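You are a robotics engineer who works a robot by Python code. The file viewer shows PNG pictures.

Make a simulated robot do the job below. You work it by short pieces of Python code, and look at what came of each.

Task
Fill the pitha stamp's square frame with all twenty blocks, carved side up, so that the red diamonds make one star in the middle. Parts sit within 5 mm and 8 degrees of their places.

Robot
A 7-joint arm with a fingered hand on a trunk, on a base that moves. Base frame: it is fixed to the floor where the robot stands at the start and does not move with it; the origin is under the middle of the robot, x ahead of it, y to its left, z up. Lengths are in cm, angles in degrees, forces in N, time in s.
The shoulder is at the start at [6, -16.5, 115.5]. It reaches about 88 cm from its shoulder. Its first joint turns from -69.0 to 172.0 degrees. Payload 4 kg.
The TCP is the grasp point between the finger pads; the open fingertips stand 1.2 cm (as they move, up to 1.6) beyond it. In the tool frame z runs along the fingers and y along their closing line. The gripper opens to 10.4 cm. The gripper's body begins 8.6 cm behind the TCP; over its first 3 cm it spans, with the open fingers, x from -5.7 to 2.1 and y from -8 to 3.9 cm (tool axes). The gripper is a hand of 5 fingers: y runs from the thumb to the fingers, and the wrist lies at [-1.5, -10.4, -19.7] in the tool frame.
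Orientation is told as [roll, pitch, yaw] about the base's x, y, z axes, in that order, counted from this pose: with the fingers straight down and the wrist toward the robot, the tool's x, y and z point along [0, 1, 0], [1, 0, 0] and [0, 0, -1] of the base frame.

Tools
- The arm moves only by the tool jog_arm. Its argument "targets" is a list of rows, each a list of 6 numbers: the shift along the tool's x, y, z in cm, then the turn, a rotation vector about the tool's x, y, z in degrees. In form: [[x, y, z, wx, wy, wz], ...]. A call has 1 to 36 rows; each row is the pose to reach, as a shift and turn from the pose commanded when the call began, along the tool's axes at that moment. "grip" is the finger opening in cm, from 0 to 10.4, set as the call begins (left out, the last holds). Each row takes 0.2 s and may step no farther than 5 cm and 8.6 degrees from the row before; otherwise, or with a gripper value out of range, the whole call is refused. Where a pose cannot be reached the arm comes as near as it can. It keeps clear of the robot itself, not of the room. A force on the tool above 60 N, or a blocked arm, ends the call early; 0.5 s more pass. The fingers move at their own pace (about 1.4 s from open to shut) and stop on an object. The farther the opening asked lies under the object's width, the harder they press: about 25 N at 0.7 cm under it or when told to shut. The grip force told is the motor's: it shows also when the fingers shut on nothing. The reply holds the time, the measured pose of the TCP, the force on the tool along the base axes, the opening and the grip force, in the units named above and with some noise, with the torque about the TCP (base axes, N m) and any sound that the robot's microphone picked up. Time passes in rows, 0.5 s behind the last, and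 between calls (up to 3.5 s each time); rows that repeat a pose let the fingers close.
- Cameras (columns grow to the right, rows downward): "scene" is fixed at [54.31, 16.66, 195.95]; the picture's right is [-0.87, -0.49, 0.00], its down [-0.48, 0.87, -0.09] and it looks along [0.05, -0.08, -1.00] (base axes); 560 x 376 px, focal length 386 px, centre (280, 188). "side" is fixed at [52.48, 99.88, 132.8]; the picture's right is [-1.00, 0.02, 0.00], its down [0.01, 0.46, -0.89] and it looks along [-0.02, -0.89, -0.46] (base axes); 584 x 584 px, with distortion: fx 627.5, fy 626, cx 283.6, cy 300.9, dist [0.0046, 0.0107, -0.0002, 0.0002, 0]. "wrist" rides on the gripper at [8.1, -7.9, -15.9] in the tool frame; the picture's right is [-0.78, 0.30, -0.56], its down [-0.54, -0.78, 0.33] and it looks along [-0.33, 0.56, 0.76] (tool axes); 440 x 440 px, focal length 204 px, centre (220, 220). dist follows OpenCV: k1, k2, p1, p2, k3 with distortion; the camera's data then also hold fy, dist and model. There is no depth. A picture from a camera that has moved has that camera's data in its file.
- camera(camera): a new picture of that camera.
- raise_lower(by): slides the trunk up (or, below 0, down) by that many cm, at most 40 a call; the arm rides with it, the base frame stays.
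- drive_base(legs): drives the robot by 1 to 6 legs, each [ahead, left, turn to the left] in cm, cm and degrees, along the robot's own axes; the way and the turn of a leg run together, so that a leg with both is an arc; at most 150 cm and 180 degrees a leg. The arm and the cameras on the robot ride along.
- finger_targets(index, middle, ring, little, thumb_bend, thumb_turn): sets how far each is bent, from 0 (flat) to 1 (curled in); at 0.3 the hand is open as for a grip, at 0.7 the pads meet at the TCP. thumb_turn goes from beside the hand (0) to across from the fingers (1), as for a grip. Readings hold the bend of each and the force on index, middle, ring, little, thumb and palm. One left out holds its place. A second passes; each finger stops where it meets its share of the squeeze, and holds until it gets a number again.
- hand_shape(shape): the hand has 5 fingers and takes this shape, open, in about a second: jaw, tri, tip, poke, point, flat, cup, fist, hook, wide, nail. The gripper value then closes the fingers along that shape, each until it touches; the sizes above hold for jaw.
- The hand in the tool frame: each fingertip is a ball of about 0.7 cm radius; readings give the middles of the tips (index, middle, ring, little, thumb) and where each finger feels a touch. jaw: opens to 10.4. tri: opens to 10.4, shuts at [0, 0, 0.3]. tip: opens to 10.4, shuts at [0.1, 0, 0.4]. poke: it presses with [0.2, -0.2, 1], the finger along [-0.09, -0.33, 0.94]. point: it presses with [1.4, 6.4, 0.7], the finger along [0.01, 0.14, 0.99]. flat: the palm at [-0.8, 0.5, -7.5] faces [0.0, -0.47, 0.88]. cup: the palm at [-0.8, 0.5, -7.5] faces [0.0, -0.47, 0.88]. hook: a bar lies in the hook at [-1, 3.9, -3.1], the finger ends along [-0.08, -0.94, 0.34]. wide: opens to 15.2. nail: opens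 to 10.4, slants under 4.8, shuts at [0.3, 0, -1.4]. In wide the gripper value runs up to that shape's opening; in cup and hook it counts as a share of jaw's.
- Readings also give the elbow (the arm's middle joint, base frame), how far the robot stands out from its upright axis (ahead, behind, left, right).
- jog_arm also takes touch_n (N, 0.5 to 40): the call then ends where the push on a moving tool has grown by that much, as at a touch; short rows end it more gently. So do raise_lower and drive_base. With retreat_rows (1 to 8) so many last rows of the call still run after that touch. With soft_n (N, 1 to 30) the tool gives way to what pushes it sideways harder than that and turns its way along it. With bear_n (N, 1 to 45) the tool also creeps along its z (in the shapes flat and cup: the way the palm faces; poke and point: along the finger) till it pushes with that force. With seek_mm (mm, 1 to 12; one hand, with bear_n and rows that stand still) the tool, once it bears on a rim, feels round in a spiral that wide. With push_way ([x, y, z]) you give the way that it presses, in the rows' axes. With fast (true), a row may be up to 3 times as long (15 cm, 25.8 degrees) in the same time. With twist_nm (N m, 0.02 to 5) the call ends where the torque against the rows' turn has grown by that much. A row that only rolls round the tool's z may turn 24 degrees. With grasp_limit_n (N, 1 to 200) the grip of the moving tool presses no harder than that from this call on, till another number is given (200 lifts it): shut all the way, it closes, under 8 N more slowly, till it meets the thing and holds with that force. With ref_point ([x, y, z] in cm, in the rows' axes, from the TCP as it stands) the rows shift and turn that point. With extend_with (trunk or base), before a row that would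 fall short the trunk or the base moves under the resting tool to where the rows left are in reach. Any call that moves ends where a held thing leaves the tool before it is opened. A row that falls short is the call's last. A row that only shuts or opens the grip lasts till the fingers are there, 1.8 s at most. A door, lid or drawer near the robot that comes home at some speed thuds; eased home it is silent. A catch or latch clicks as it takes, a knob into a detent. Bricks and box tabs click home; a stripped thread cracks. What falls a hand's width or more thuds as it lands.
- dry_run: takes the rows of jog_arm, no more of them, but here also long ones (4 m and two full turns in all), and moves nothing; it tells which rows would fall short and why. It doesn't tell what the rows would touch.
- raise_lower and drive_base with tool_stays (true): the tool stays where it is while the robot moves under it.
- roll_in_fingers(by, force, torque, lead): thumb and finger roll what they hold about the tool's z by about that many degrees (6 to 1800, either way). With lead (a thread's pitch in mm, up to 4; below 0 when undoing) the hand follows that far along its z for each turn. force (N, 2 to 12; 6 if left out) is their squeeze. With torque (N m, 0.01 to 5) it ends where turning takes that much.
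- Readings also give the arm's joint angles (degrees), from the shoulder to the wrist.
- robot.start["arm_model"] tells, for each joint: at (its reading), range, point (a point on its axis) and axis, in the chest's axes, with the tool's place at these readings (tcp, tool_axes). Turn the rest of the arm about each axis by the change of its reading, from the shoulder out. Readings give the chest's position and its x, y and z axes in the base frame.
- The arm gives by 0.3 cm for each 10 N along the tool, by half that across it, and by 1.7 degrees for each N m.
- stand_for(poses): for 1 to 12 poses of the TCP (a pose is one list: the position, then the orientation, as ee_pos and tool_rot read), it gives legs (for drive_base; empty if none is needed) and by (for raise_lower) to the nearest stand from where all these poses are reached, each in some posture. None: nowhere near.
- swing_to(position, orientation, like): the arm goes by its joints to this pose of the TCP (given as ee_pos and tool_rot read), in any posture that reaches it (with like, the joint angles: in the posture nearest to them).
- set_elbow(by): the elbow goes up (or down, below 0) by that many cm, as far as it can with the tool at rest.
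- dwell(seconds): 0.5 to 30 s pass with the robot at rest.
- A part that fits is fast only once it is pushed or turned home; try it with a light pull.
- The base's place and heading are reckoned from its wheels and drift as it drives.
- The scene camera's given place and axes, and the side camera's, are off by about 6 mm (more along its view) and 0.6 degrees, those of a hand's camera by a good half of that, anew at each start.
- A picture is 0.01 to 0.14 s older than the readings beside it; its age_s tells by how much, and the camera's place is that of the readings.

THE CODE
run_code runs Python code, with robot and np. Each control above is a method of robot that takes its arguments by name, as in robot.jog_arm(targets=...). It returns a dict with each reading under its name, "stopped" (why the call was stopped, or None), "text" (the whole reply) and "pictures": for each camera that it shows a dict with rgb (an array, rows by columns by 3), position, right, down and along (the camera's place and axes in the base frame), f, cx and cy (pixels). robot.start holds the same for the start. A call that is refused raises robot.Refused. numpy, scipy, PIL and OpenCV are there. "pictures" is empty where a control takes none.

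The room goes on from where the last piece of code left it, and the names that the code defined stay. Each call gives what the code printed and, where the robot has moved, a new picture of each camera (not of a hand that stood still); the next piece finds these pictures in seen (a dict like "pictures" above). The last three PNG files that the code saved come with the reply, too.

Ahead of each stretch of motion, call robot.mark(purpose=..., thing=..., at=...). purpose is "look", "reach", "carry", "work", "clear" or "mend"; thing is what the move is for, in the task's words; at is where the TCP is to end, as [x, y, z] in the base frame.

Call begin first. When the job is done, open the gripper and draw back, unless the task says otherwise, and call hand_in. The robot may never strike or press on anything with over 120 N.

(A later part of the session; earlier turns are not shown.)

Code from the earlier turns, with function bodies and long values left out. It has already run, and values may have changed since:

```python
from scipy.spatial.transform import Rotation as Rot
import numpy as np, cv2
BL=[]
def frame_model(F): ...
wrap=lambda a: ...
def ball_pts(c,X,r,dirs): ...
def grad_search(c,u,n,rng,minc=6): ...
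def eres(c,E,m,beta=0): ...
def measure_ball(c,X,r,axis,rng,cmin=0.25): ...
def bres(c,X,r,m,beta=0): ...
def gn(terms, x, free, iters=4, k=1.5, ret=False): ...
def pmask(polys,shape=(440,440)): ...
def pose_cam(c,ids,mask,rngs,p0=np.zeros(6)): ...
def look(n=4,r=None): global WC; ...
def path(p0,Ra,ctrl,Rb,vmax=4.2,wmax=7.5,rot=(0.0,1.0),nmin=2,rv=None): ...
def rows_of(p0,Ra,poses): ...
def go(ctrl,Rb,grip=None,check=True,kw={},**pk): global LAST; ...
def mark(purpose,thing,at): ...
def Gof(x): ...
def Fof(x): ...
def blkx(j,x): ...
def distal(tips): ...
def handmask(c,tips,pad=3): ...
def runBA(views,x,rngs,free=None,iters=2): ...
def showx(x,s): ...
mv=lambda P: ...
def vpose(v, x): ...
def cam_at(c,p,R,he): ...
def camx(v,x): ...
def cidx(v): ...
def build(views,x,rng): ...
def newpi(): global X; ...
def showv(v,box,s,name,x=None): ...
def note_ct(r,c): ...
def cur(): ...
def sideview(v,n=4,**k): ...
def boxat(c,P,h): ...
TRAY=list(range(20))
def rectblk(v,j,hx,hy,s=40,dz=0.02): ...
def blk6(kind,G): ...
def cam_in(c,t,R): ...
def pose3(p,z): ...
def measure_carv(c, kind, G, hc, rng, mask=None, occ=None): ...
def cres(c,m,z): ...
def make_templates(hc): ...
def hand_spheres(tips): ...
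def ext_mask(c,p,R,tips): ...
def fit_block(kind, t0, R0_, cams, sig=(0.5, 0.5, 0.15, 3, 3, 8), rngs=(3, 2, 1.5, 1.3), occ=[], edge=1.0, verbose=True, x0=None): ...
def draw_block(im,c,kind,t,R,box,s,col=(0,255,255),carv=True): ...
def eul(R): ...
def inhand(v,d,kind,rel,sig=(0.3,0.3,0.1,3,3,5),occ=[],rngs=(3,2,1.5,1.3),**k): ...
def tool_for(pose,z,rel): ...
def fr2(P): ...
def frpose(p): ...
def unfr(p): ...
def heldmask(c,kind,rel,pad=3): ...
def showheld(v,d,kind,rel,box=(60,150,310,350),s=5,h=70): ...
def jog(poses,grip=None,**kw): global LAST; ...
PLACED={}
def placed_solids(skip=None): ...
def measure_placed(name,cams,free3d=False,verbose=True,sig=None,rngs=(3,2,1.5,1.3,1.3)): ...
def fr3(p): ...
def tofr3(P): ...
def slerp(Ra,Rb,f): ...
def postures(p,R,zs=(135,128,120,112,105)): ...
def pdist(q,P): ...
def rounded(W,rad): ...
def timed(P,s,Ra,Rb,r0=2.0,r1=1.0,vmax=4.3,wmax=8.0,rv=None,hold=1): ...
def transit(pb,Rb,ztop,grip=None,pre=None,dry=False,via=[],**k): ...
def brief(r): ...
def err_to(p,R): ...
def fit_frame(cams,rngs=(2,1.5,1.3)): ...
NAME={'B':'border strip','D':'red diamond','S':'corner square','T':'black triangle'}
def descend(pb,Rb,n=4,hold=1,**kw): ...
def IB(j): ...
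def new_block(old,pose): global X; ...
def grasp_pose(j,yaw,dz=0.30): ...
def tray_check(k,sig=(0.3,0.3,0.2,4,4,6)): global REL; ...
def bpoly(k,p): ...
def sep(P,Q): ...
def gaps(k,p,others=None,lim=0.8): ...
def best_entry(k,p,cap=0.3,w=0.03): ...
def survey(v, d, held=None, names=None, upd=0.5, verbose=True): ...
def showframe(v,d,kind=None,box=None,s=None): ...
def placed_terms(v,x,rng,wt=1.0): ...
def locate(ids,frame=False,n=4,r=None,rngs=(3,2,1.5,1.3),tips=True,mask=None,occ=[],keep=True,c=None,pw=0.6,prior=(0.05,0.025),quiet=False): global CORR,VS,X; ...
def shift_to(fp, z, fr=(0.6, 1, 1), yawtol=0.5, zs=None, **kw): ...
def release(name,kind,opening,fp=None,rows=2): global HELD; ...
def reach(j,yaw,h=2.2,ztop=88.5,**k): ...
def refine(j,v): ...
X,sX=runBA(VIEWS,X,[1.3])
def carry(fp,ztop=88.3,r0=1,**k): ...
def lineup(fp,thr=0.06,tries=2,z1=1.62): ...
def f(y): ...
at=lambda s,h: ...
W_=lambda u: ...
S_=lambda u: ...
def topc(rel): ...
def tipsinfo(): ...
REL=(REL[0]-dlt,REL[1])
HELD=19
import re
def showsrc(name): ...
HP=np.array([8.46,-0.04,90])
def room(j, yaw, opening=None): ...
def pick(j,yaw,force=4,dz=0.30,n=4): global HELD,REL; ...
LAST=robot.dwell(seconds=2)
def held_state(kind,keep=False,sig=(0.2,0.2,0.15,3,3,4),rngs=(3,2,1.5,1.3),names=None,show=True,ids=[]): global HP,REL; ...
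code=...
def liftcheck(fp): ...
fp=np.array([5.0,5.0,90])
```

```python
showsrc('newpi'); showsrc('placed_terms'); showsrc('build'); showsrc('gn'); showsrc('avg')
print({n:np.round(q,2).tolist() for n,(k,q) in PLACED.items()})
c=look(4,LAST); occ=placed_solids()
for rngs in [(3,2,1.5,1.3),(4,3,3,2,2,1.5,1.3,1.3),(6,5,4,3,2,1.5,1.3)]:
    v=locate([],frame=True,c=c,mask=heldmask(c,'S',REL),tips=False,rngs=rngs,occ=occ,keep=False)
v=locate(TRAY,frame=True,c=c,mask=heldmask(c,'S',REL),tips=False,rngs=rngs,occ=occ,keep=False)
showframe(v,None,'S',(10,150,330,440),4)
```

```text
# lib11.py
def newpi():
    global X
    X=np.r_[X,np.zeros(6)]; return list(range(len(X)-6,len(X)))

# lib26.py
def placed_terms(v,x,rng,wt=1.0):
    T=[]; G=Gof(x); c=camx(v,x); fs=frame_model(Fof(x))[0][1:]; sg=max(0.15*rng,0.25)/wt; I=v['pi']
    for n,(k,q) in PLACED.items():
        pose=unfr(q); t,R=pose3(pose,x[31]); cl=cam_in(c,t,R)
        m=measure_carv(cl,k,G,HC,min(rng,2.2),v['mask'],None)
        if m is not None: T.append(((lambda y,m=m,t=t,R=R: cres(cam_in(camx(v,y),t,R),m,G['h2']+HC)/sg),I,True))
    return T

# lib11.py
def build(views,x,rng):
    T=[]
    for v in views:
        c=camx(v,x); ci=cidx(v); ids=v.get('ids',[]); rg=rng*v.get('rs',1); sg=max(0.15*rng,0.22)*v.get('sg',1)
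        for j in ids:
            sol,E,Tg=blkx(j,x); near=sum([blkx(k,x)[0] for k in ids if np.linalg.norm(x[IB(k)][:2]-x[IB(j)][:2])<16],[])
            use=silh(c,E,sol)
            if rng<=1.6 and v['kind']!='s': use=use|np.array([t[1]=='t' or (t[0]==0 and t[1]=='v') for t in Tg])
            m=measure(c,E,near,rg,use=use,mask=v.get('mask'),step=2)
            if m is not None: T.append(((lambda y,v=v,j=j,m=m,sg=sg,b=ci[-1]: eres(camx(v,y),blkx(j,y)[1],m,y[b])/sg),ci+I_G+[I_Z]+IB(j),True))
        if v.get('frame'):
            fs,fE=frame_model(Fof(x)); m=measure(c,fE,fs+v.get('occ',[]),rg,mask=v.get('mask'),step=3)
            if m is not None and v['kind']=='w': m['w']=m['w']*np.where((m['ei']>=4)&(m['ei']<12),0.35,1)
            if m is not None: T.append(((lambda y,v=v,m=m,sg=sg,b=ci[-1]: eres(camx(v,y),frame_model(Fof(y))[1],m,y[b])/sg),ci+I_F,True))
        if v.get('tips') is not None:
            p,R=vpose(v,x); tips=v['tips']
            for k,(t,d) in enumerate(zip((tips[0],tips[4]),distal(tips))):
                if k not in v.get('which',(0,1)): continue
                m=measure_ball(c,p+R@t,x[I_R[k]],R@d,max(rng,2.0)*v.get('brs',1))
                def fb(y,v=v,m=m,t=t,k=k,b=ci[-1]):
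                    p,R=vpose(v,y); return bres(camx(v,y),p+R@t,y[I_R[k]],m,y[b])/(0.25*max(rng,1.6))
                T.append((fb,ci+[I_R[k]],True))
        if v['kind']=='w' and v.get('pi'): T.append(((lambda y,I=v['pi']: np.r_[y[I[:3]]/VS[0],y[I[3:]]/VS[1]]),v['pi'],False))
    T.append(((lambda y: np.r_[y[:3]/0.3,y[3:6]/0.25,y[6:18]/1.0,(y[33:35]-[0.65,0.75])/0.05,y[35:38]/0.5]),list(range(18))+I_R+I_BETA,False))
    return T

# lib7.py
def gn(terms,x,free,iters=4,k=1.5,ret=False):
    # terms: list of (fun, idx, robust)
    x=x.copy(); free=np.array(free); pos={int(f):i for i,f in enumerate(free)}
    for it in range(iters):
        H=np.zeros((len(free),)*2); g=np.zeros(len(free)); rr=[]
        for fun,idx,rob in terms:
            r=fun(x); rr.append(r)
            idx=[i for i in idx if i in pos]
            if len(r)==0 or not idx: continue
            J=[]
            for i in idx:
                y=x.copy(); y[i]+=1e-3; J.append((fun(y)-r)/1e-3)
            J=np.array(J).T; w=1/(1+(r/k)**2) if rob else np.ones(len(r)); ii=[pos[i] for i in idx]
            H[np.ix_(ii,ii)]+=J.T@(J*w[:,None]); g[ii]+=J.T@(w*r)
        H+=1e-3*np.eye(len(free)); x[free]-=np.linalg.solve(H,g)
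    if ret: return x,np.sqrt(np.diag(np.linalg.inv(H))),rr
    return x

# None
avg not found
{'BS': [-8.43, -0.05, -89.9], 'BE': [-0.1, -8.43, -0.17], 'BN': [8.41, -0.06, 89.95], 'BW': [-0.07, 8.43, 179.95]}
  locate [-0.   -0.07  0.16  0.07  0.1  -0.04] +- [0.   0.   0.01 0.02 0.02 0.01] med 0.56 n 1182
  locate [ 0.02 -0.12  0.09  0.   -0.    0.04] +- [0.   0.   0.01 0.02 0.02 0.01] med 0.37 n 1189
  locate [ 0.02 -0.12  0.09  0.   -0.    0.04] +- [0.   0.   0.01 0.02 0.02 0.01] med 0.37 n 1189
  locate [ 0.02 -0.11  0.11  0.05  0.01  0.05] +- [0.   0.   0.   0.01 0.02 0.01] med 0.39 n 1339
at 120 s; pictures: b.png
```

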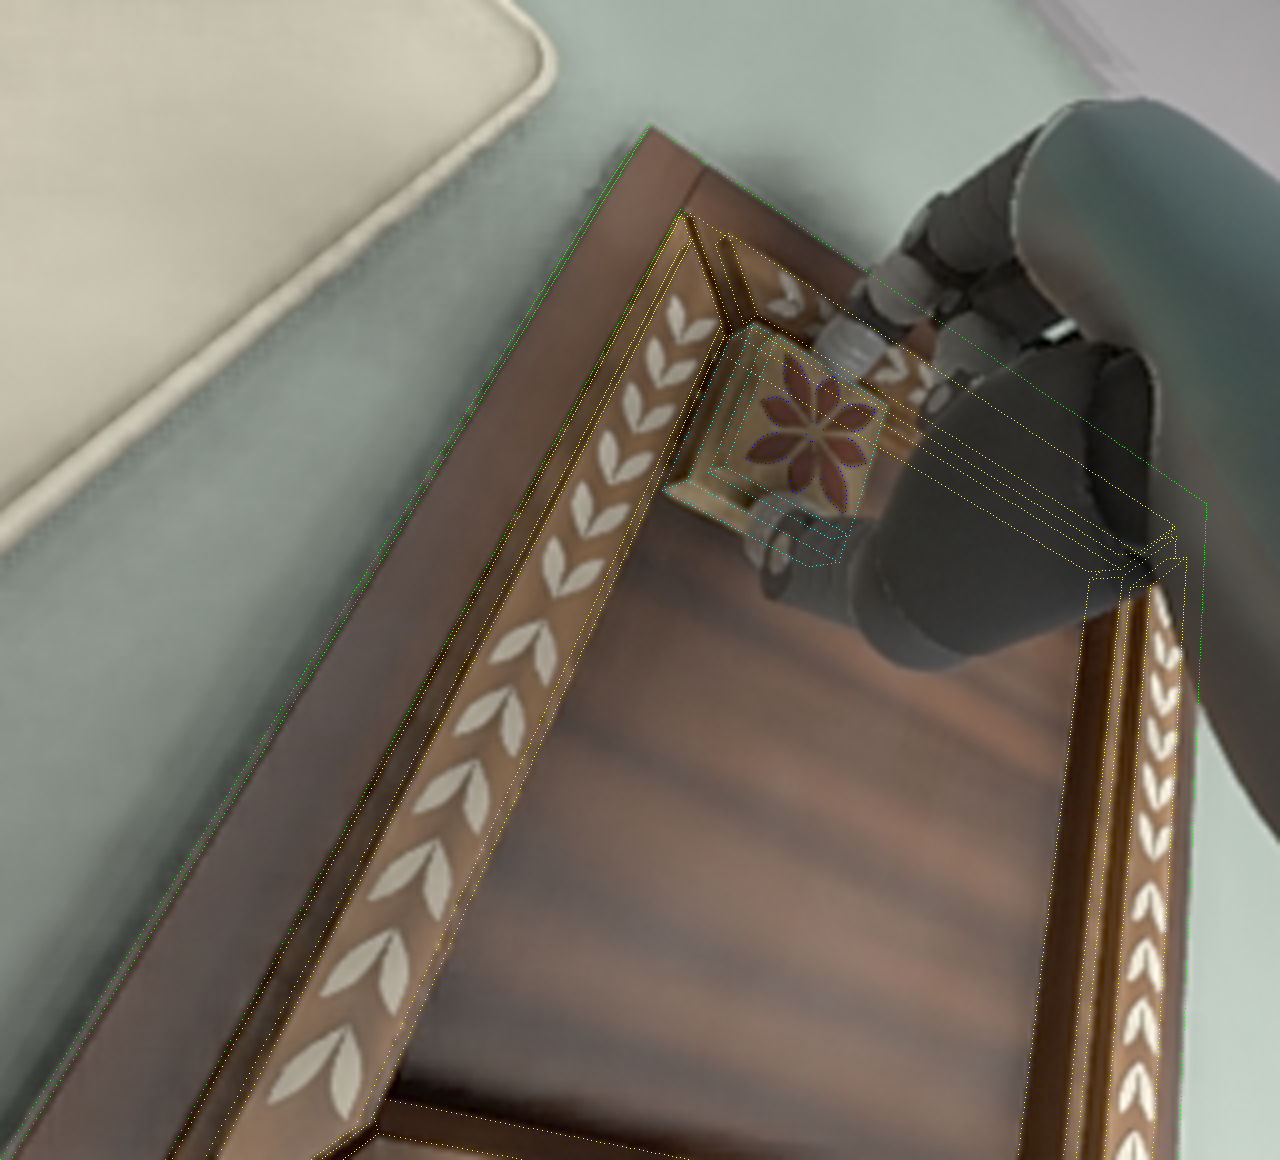

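```python
code='''
RN=(4,3,3,2,2,1.5,1.3,1.3)
def held_state(kind,keep=False,sig=(0.2,0.2,0.15,3,3,4),rngs=None,names=None,show=True,ids=[]):
    global REL,HP,HZ
    occ=placed_solids(); c=look(4,LAST); v=locate(ids,frame=True,c=c,mask=heldmask(c,kind,REL),tips=False,rngs=RN,occ=occ,keep=keep)
    d=sideview(v,3); vv=dict(v,mask=handmask(c,c['tips']))
    REL=inhand(vv,d,kind,REL,sig=sig,occ=occ+frame_model(Fof(X))[0][1:],rngs=(3,2,2,1.5,1.3,1.3))
    survey(v,d,kind,names)
    p,R=vpose(v,X); t=p+R@REL[0]; e=eul(R@REL[1]); HP=frpose(np.r_[t[:2],e[2]]); HZ=t[2]-X[31]
    print(' IN FRAME',HP,'above floor %.2f'%HZ,'tilt',e[:2],gaps(kind,HP))
    if show: showframe(v,d,kind)
    return v,d
def after_release(name,kind,fp=None):
    old={n:PLACED[n] for n in PLACED if n!=name}; q0=np.array(HP if fp is None else fp,float)
    c=look(4,LAST); p,R=cur(); t,Rb=pose3(unfr(q0),X[31]); rel=(R.T@(t-p),R.T@Rb)
    PLACED.pop(name,None)
    v=locate([],frame=True,c=c,mask=heldmask(c,kind,rel,6),tips=False,rngs=RN,occ=placed_solids(),keep=False); d=sideview(v,3)
    v['mask']=handmask(c,c['tips']); p,R=vpose(v,X); cs=camx(d,X)
    PLACED[name]=[kind,q0]
    cams=[(camx(v,X),v['mask'],1),(cs,ext_mask(cs,p,R,c['tips']),1.5)]
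    q=measure_placed(name,cams,verbose=False,rngs=(4,3,3,2,1.5)); PLACED[name][1]=q[0]
    q3=measure_placed(name,cams,True,rngs=(3,2,1.5,1.3)); q=measure_placed(name,cams,verbose=False); PLACED[name][1]=q[0]
    print(' PLACED',name,q[0],'free fit: z %.2f'%q3[1],'tilt',q3[2],gaps(kind,q[0],old))
    survey(v,d,None,list(old)); showframe(v,d,None,*(((30,130,310,350),5) if kind=='B' else ((120,180,300,340),7)))
    return v,d
def release(name,kind,opening,fp=None,rows=2):
    global HELD
    p0,Ra=cur(); mark('clear',NAME[kind],p0)
    jog([(p0,Ra)]*rows,grip=opening); HELD=None
    return after_release(name,kind,fp)
'''
open('lib35.py','w').write(code); exec(code)
PLACED['BW'][1][1]=8.41; PLACED['BE'][1][:]=[-0.08,-8.43,-0.13]
v,d=held_state('S',show=False)
shift_to([5.23,5.23,90],0.8,fr=(0.7,1,1),zs=(0.3,0.7,1),yawtol=2,touch_n=2); v,d=held_state('S'); print(LAST['finger forces'],LAST['fingertips'][0])
```

```text
locate [ 0.03 -0.12  0.09  0.03  0.01  0.05] +- [0.   0.   0.01 0.02 0.02 0.01] med 0.33 n 1183
 fit S [ 0.02  0.02  0.04 -0.01 -0.   -0.01] +- [0.01 0.01 0.02 0.34 0.27 0.17] [(83, 0.54), (111, 0.27), (24, 0.3), (22, 0.24)]
 block at [83.65 -7.52 82.33] [  1.03  -0.41 118.04]  top centre in tool [ 0.1  -0.05  0.37]
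 survey {'BE': [-0.01, -0.0, -0.07], 'BW': [0.0, -0.01, 0.03]}
 IN FRAME [ 5.12  4.99 89.7 ] above floor 1.06 tilt [ 1.03 -0.41] {'BN': 0.084, 'BW': 0.204}
3 rows
  t 121.2 stop stopped in row 3: the force on the tool changed by as much as was asked; the commanded pose now lies on the row's line, as far along as the tool got F [-0.2, 0.3, 0.0]  gap 2.86 ff 4.1 4.0 q [  45.  111. -101.   94.   24.   -2.   88.] elb [ 57. -22. 130.] chz 122.73
   ['touch: [[0.0, 1.7, 0.55], -, -, -, [0.0, -1.84, 0.39]]']
  locate [-0.03 -0.07  0.02  0.09  0.02 -0.07] +- [0.   0.   0.01 0.02 0.02 0.01] med 0.32 n 1135
 fit S [-0.01  0.04  0.01 -0.24  2.14  0.33] +- [0.01 0.01 0.02 0.34 0.36 0.18] [(78, 0.43), (109, 0.29), (22, 0.23), (30, 0.24)]
 block at [83.64 -7.34 82.21] [  0.87   1.67 118.42]  top centre in tool [ 0.09 -0.08  0.35]
 survey {'BE': [-0.0, -0.01, 0.07], 'BW': [0.0, 0.0, -359.95]}
 IN FRAME [ 5.2   5.16 90.08] above floor 0.95 tilt [0.87 1.67] {'BN': 0.009, 'BW': 0.05}
[4.1, 0.0, 0.1, 0.0, 4.0, 0.0] [-0.03, 2.07, 0.39]
at 121 s; pictures: scene, wrist, side, b.png, c.png
```

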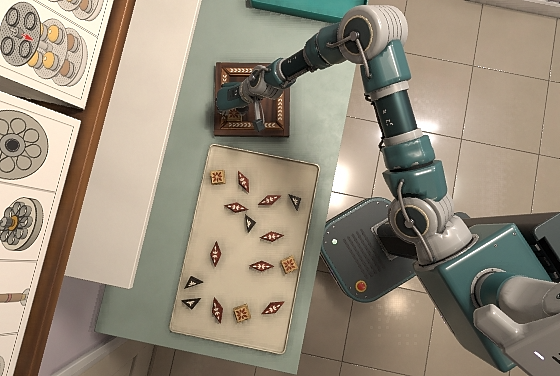

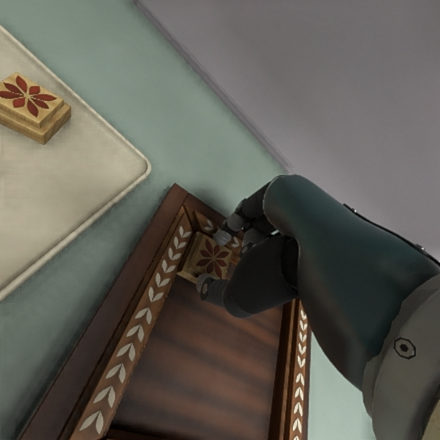

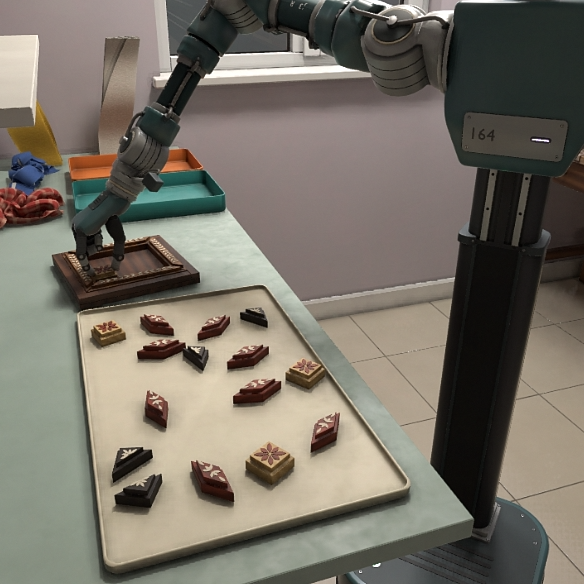

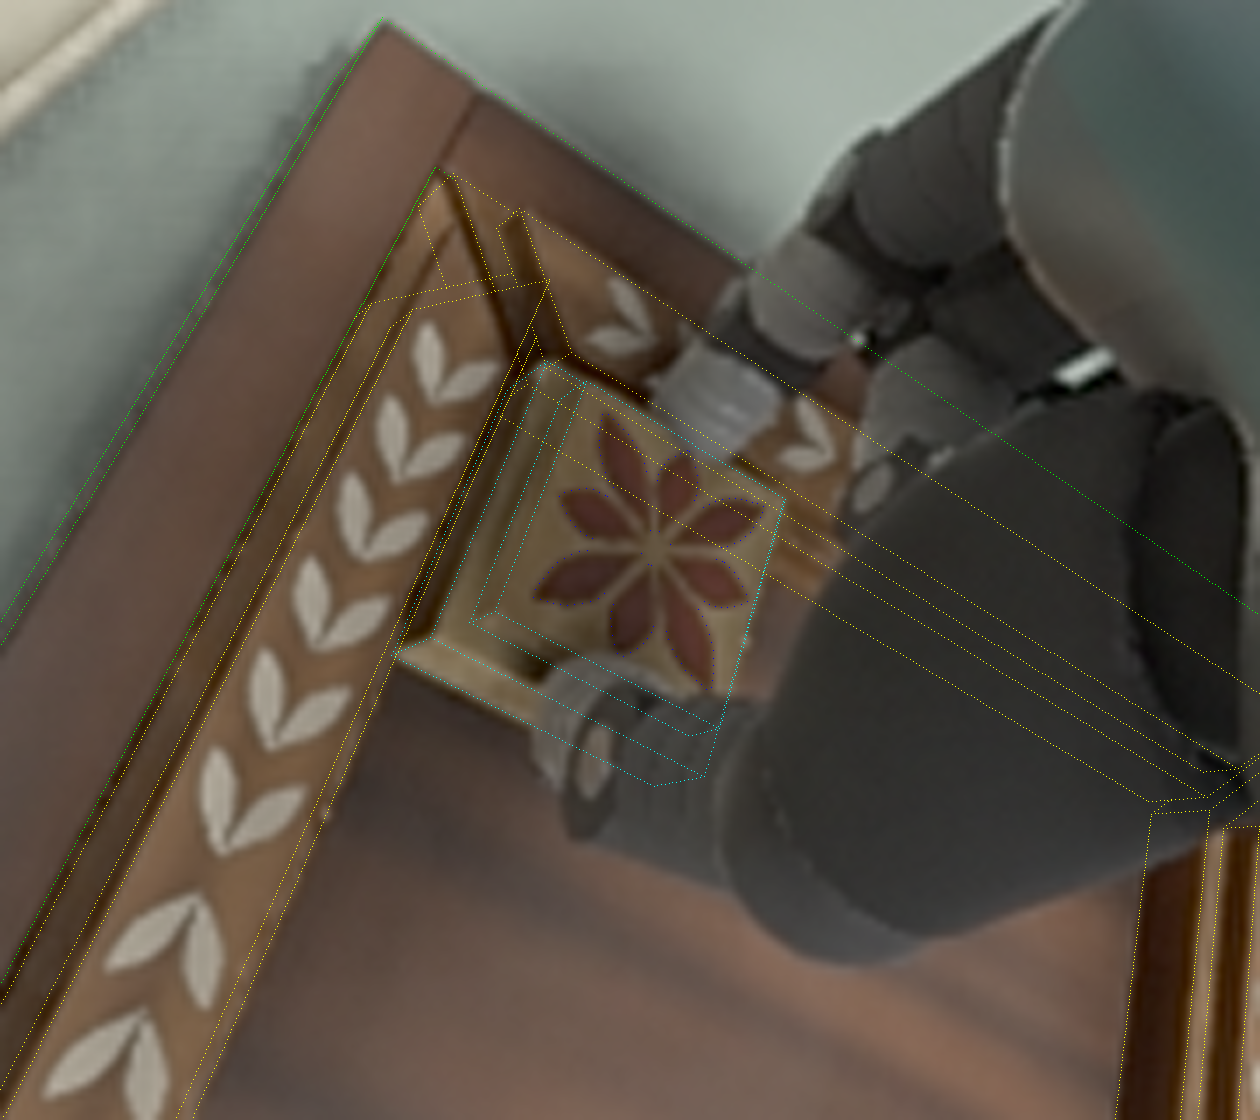

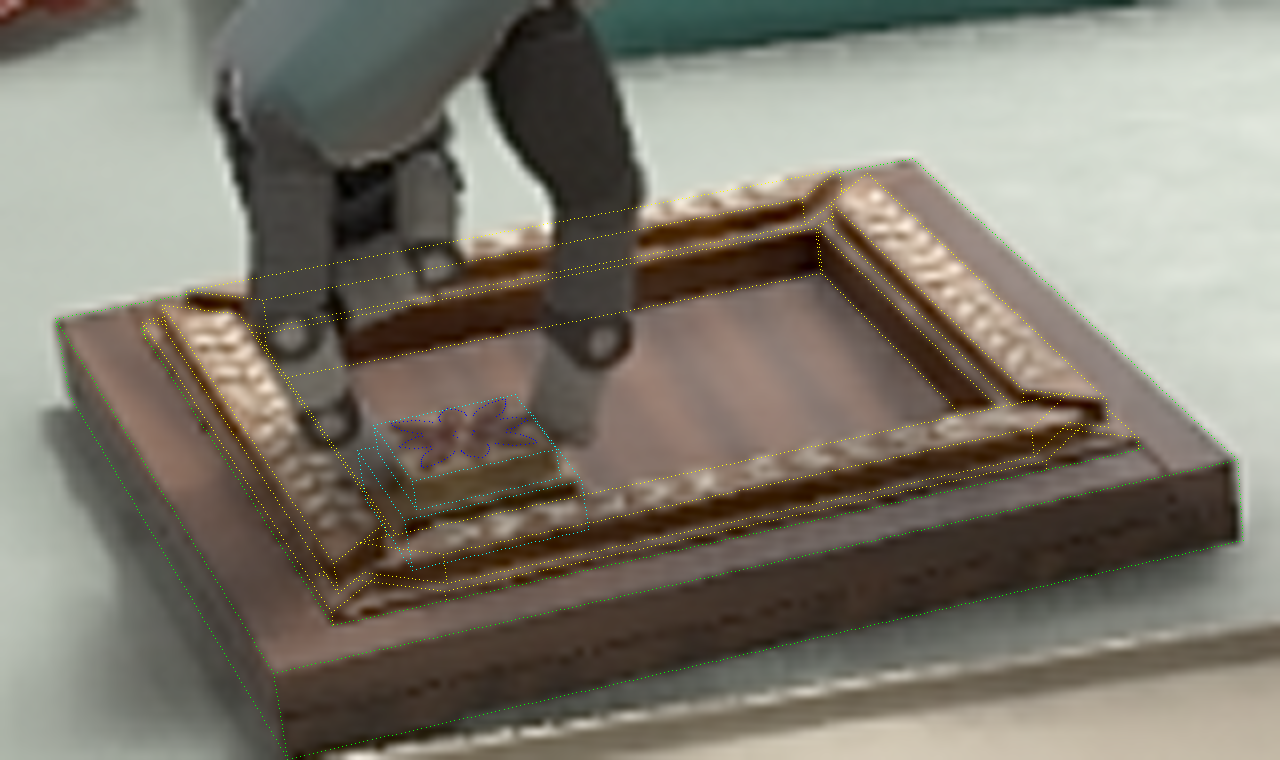

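```python
s=open('lib25.py').read(); m=re.search(r'^def survey\(.*?(?=^\S|\Z)',s,re.S|re.M).group(0)
m=m.replace("out[n]=q-q0\n","q[2]=q0[2]+wrap(q[2]-q0[2]); out[n]=q-q0\n"); open('lib36.py','w').write(m); exec(m); print(m[-500:])
PLACED['BW'][1][2]=179.97
v,d=release('SNW','S',3.9); print(LAST['finger forces'],LAST['fingertips'][0],LAST['fingertips'][4])
```

```text
1]); u=proj(cams[0][0],np.c_[P,np.full(len(P),2.1)]@Rb.T+t)
        ok=(u>4).all(1)&(u<436).all(1); ok[ok]&=~v['mask'][u[ok,1].astype(int),u[ok,0].astype(int)]
        if ok.mean()<(0.25 if k=='B' else 0.5): continue
        q,_,_=measure_placed(n,cams,verbose=False,sig=(0.15,0.15,0.003,0.03,0.03,2),rngs=(2,1.5,1.3)); q[2]=q0[2]+wrap(q[2]-q0[2]); out[n]=q-q0
        PLACED[n][1]=q0+upd*(q-q0)
    if verbose: print(' survey',{n:list(np.round(q,2).tolist()) for n,q in out.items()})
    return out

2 rows
  t 122.6   F [-1.1, -0.6, 3.1] [-1.09, -0.31, 0.88] gap 3.96 ff 1.9 0.0 q [  45.  111. -101.   94.   24.   -2.   88.] elb [ 57. -22. 130.] chz 122.73
   ['touch: [[0.46, 3.03, 1.14], -, -, -, -]']
  locate [-0.03 -0.07  0.01  0.09  0.02 -0.07] +- [0.   0.   0.01 0.02 0.02 0.01] med 0.31 n 1080
 fit S [-0.02 -0.01 -0.03 -0.31  0.92 -0.02] +- [0.01 0.01 0.02 0.32 0.35 0.17] [(99, 0.53), (121, 0.33), (22, 0.23), (30, 0.25)]
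 PLACED SNW [ 5.01  5.12 90.66] free fit: z -0.03 tilt [-0.31  0.92] {'BN': 0.183, 'BW': 0.062}
 survey {'BE': [-0.0, -0.01, 0.04], 'BW': [0.0, 0.0, 0.06]}
[1.9, 0.0, 0.0, 0.0, 0.0, 0.0] [0.06, 2.77, 0.48] [0.06, -2.84, 0.35]
at 123 s; pictures: scene, wrist, side, b.png, c.png
```

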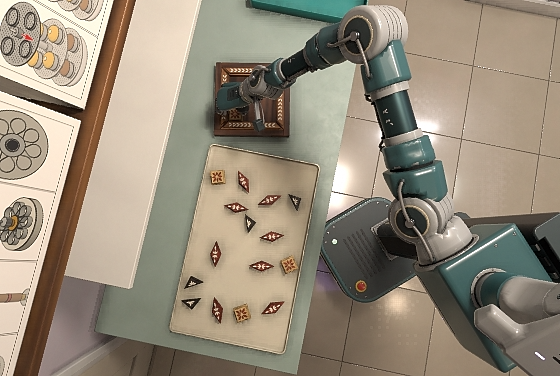

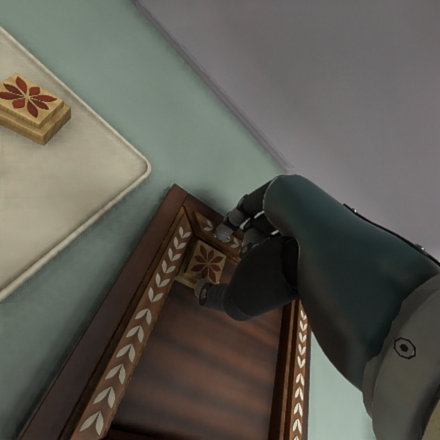

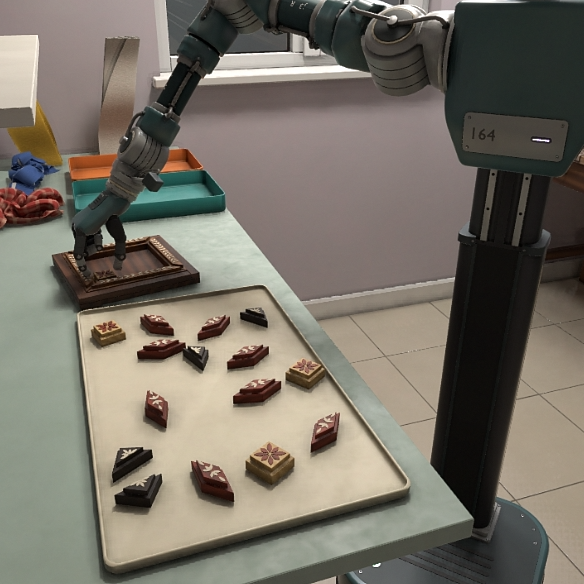

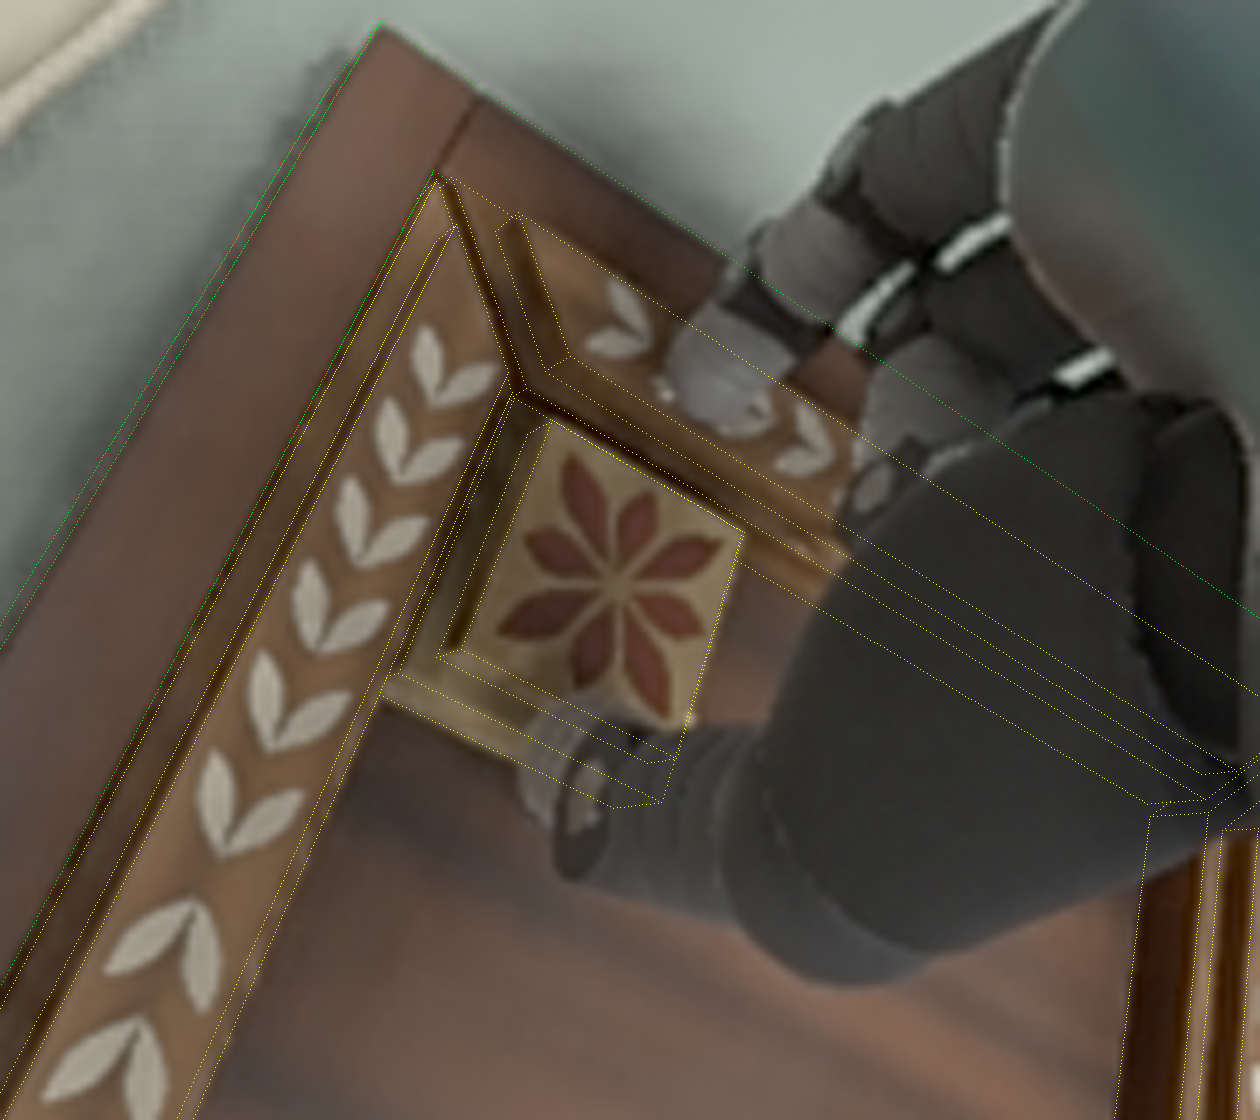

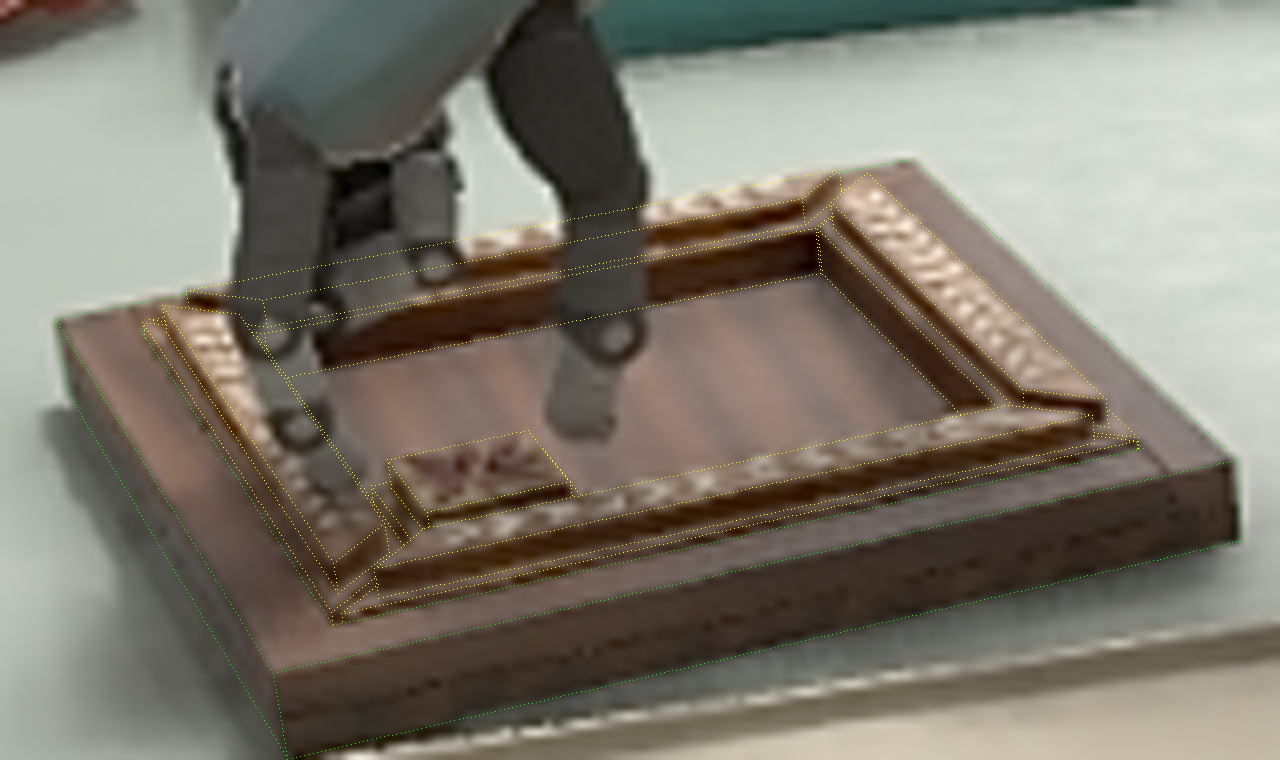

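```python
v=reach(8,36,ztop=87.5); refine(8,v); v,d=pick(8,36); print(LAST['touch'])
```

```text
9 rows
  t 124.7   F [-0.2, -0.3, -0.1]  gap 4.81 ff 0.0 0.0 q [ 29. 100. -72. 108.  27. -27.  85.] elb [ 61. -18. 126.] chz 122.72
  locate [-0.01  0.05 -0.08 -0.01 -0.   -0.  ] +- [0.   0.   0.01 0.02 0.02 0.01] med 0.67 n 617
  error in tool axes [-0.11  0.01  0.18] [ 0.   -0.26  0.25]
  refine 8 [0.01 0.01 0.14]
5 rows
  t 125.7   F [-1.2, -0.5, -0.1]  gap 4.81 ff 0.0 0.0 q [ 29.  97. -74. 106.  23. -25.  88.] elb [ 62. -17. 125.] chz 122.72
  locate [-0.01  0.06 -0.02 -0.01  0.   -0.04] +- [0.   0.   0.   0.02 0.02 0.01] med 0.69 n 639
  error in tool axes [ 0.08  0.12 -0.04] [ 0.07  0.29 -0.17]
8 rows
  t 127.4   F [-0.3, 0.6, 1.1] [0.0, 0.3, 1.04] gap 2.73 ff 5.4 5.3 q [ 29.  97. -74. 106.  23. -26.  88.] elb [ 62. -17. 125.] chz 122.72
   ['touch: [[0.04, 1.55, 0.44], -, -, -, [-0.05, -1.87, 0.51]]']
  locate [ 0.09 -0.16  0.04 -0.03 -0.01 -0.02] +- [0.   0.   0.01 0.02 0.02 0.01] med 0.71 n 532
  error in tool axes [ 0.01 -0.07 -0.04] [ 0.1  -0.14 -0.2 ]
 fit S [-0.02  0.14 -0.01 -0.66  0.92  0.15] +- [0.01 0.01 0.01 0.36 0.26 0.17] [(82, 0.84), (105, 0.32), (43, 0.27), (44, 0.3)]
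 block at [78.69 11.46 80.62] [ -0.65   0.92 125.92]  top centre in tool [ 0.03 -0.18  0.35]
[0.0, 2.0, 0.39] [0.06, -2.4, 0.28]
[[0.04, 1.55, 0.44], None, None, None, [-0.05, -1.87, 0.51]]
at 127 s; pictures: scene, wrist, side, b.png, c.png
```

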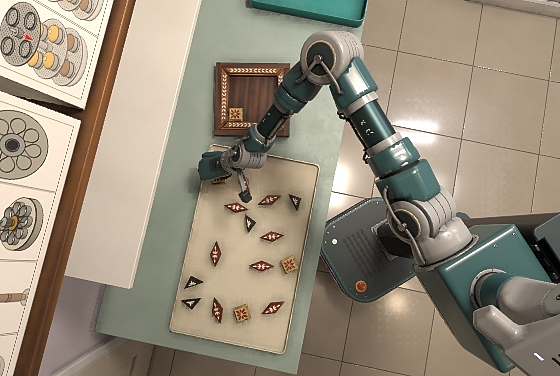

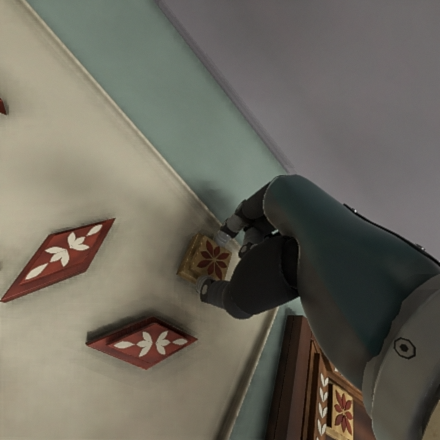

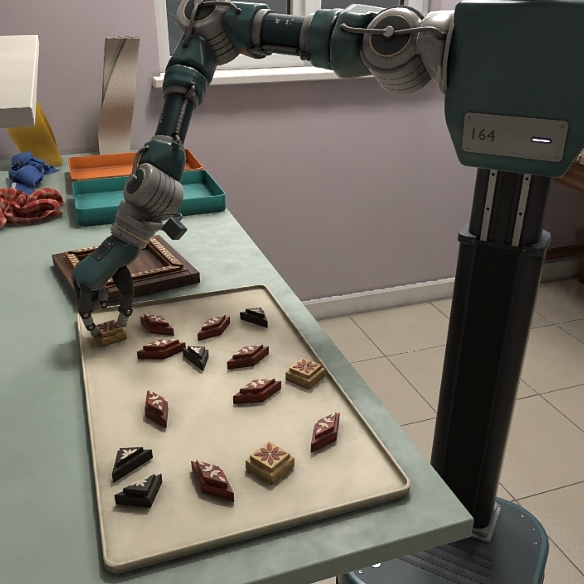

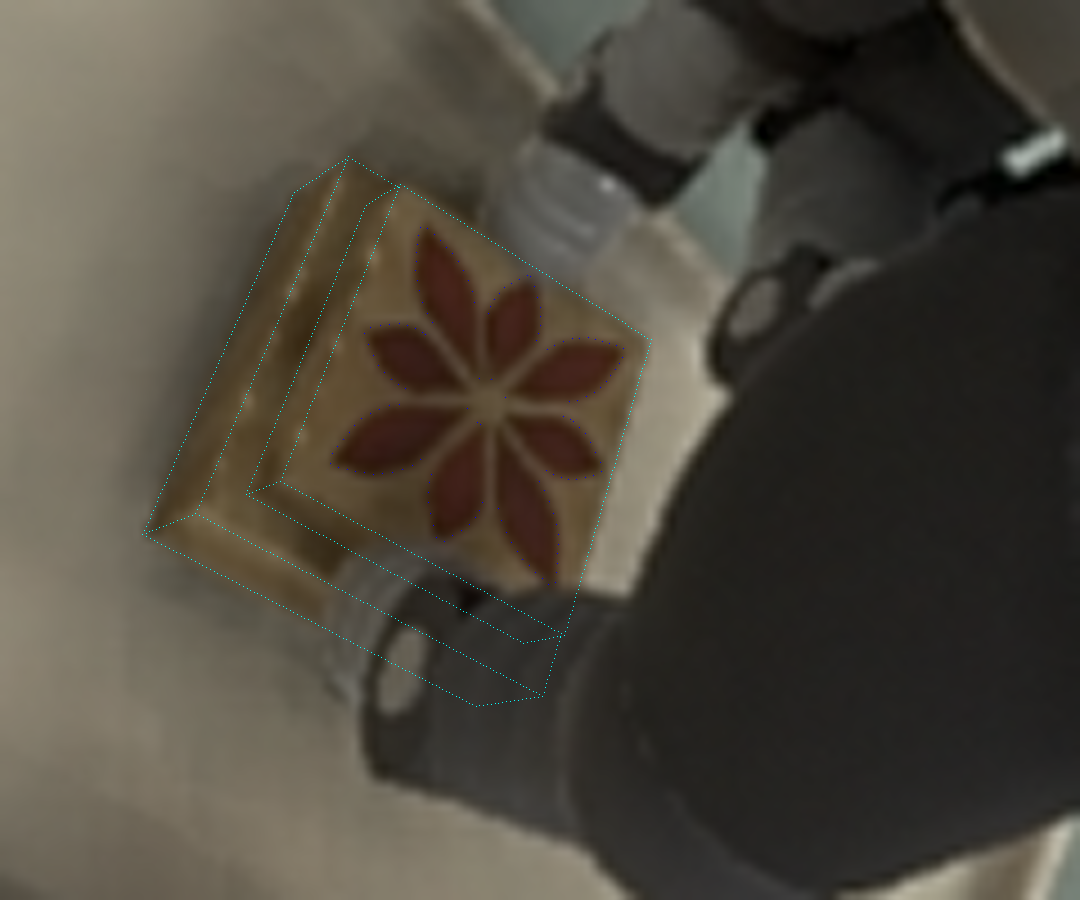

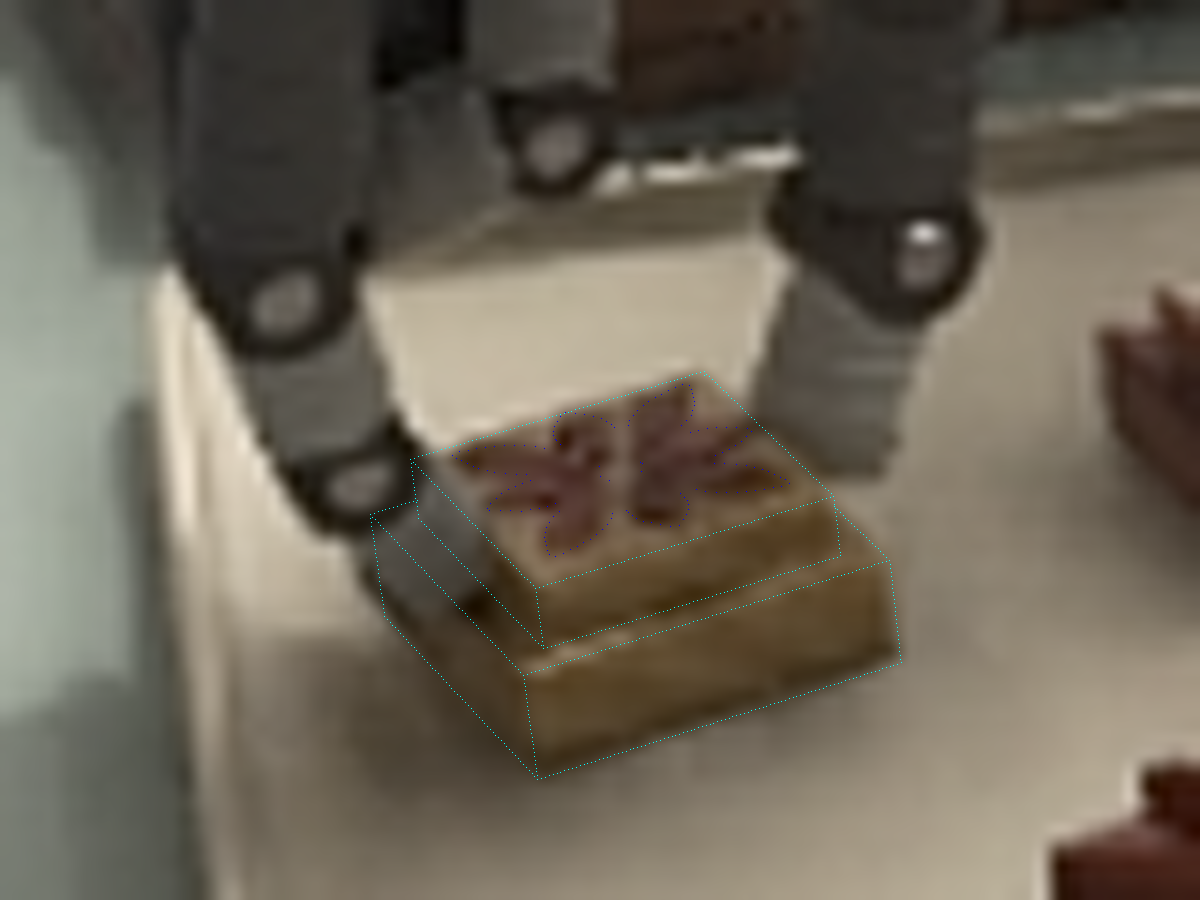

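```python
code='''
def lower(fp,z=1.05,yawtol=1.5):
    kind=BL[HELD][0]
    shift_to(fp,z,fr=(0.6,1,1,1),zs=(0.25,0.6,1,1),yawtol=yawtol,touch_n=3); return held_state(kind)
'''
open('lib37.py','w').write(code); exec(code)
fp=np.array([5.0,-5.0,90]); print(gaps('S',fp))
if liftcheck(fp):
    v,d=carry(fp,ztop=87.2,vmax=3.6)
    if abs(wrap(HP[2]-fp[2]))<4 and np.abs(HP[:2]-fp[:2]).max()<0.7: v,d=lower(fp)
```

```text
{'BE': 0.245, 'BN': 0.202}
3 rows
  t 128.5   F [0.1, -0.1, -0.4]  gap 2.65 ff 5.0 5.1 q [ 29.  99. -72. 108.  26. -26.  85.] elb [ 61. -18. 126.] chz 122.72
   ['touch: [[-0.02, 1.59, 0.56], -, -, -, [-0.07, -1.78, 0.41]]']
  locate [-0.04 -0.03  0.03 -0.02 -0.01 -0.02] +- [0.   0.   0.01 0.02 0.02 0.01] med 0.64 n 490
 fit S [-0.02 -0.01 -0.06 -0.07 -0.68 -0.17] +- [0.01 0.01 0.01 0.36 0.25 0.17] [(88, 0.71), (107, 0.34), (49, 0.58), (44, 0.23)]
 block at [78.67 11.45 82.  ] [ -0.74   0.23 125.7 ]  top centre in tool [ 0.   -0.17  0.4 ]
 lift: slid 0.06 turned [-0.07  0.67  0.18] OK
13 rows
  t 131.3   F [-0.4, 0.0, -0.2]  gap 2.65 ff 5.0 5.0 q [  39.  109. -104.   76.   29.   17.   85.] elb [ 58. -22. 130.] chz 122.61
   ['touch: [[0.04, 1.59, 0.54], -, -, -, [0.08, -1.81, 0.39]]']
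  locate [ 0.06 -0.11 -0.01  0.03  0.03  0.01] +- [0.   0.   0.   0.02 0.02 0.01] med 0.37 n 1223
 fit S [ 0.04  0.02  0.04  0.52 -0.53 -0.06] +- [0.01 0.01 0.02 0.33 0.24 0.16] [(86, 0.58), (110, 0.34), (34, 0.42), (14, 0.42)]
 block at [ 88.25 -16.43  83.72] [  0.48  -0.44 118.25]  top centre in tool [ 0.04 -0.19  0.36]
 survey {'BE': [-0.0, 0.0, 0.16], 'BN': [0.03, -0.0, 0.04], 'BW': [-0.01, 0.01, 0.15], 'SNW': [-0.02, -0.0, -0.28]}
 IN FRAME [ 4.95 -5.03 89.91] above floor 2.45 tilt [ 0.48 -0.44] {'BE': 0.203, 'BN': 0.272}
4 rows
  t 132.6   F [0.4, -0.4, -0.1]  gap 2.65 ff 5.1 5.0 q [  42.  108. -107.   75.   31.   17.   82.] elb [ 58. -21. 129.] chz 122.61
   ['touch: [[-0.07, 1.56, 0.46], -, -, -, [-0.01, -1.83, 0.39]]']
  locate [ 0.07  0.    0.01  0.06 -0.01  0.02] +- [0.   0.   0.   0.02 0.02 0.01] med 0.30 n 1172
 fit S [ 0.02  0.02  0.04 -0.23  0.55 -0.  ] +- [0.01 0.01 0.02 0.32 0.23 0.16] [(89, 0.58), (110, 0.31), (34, 0.45), (15, 0.3)]
 block at [ 88.18 -16.32  82.36] [  0.34   0.18 118.23]  top centre in tool [ 0.06 -0.21  0.32]
 survey {'BE': [-0.0, 0.0, 0.15], 'BN': [0.01, 0.0, 0.04], 'BW': [-0.0, 0.01, 0.08], 'SNW': [-0.01, 0.0, -0.09]}
 IN FRAME [ 4.93 -4.9  89.89] above floor 1.09 tilt [0.34 0.18] {'BE': 0.327, 'BN': 0.29}
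at 133 s; pictures: scene, wrist, side, b.png, c.png
```

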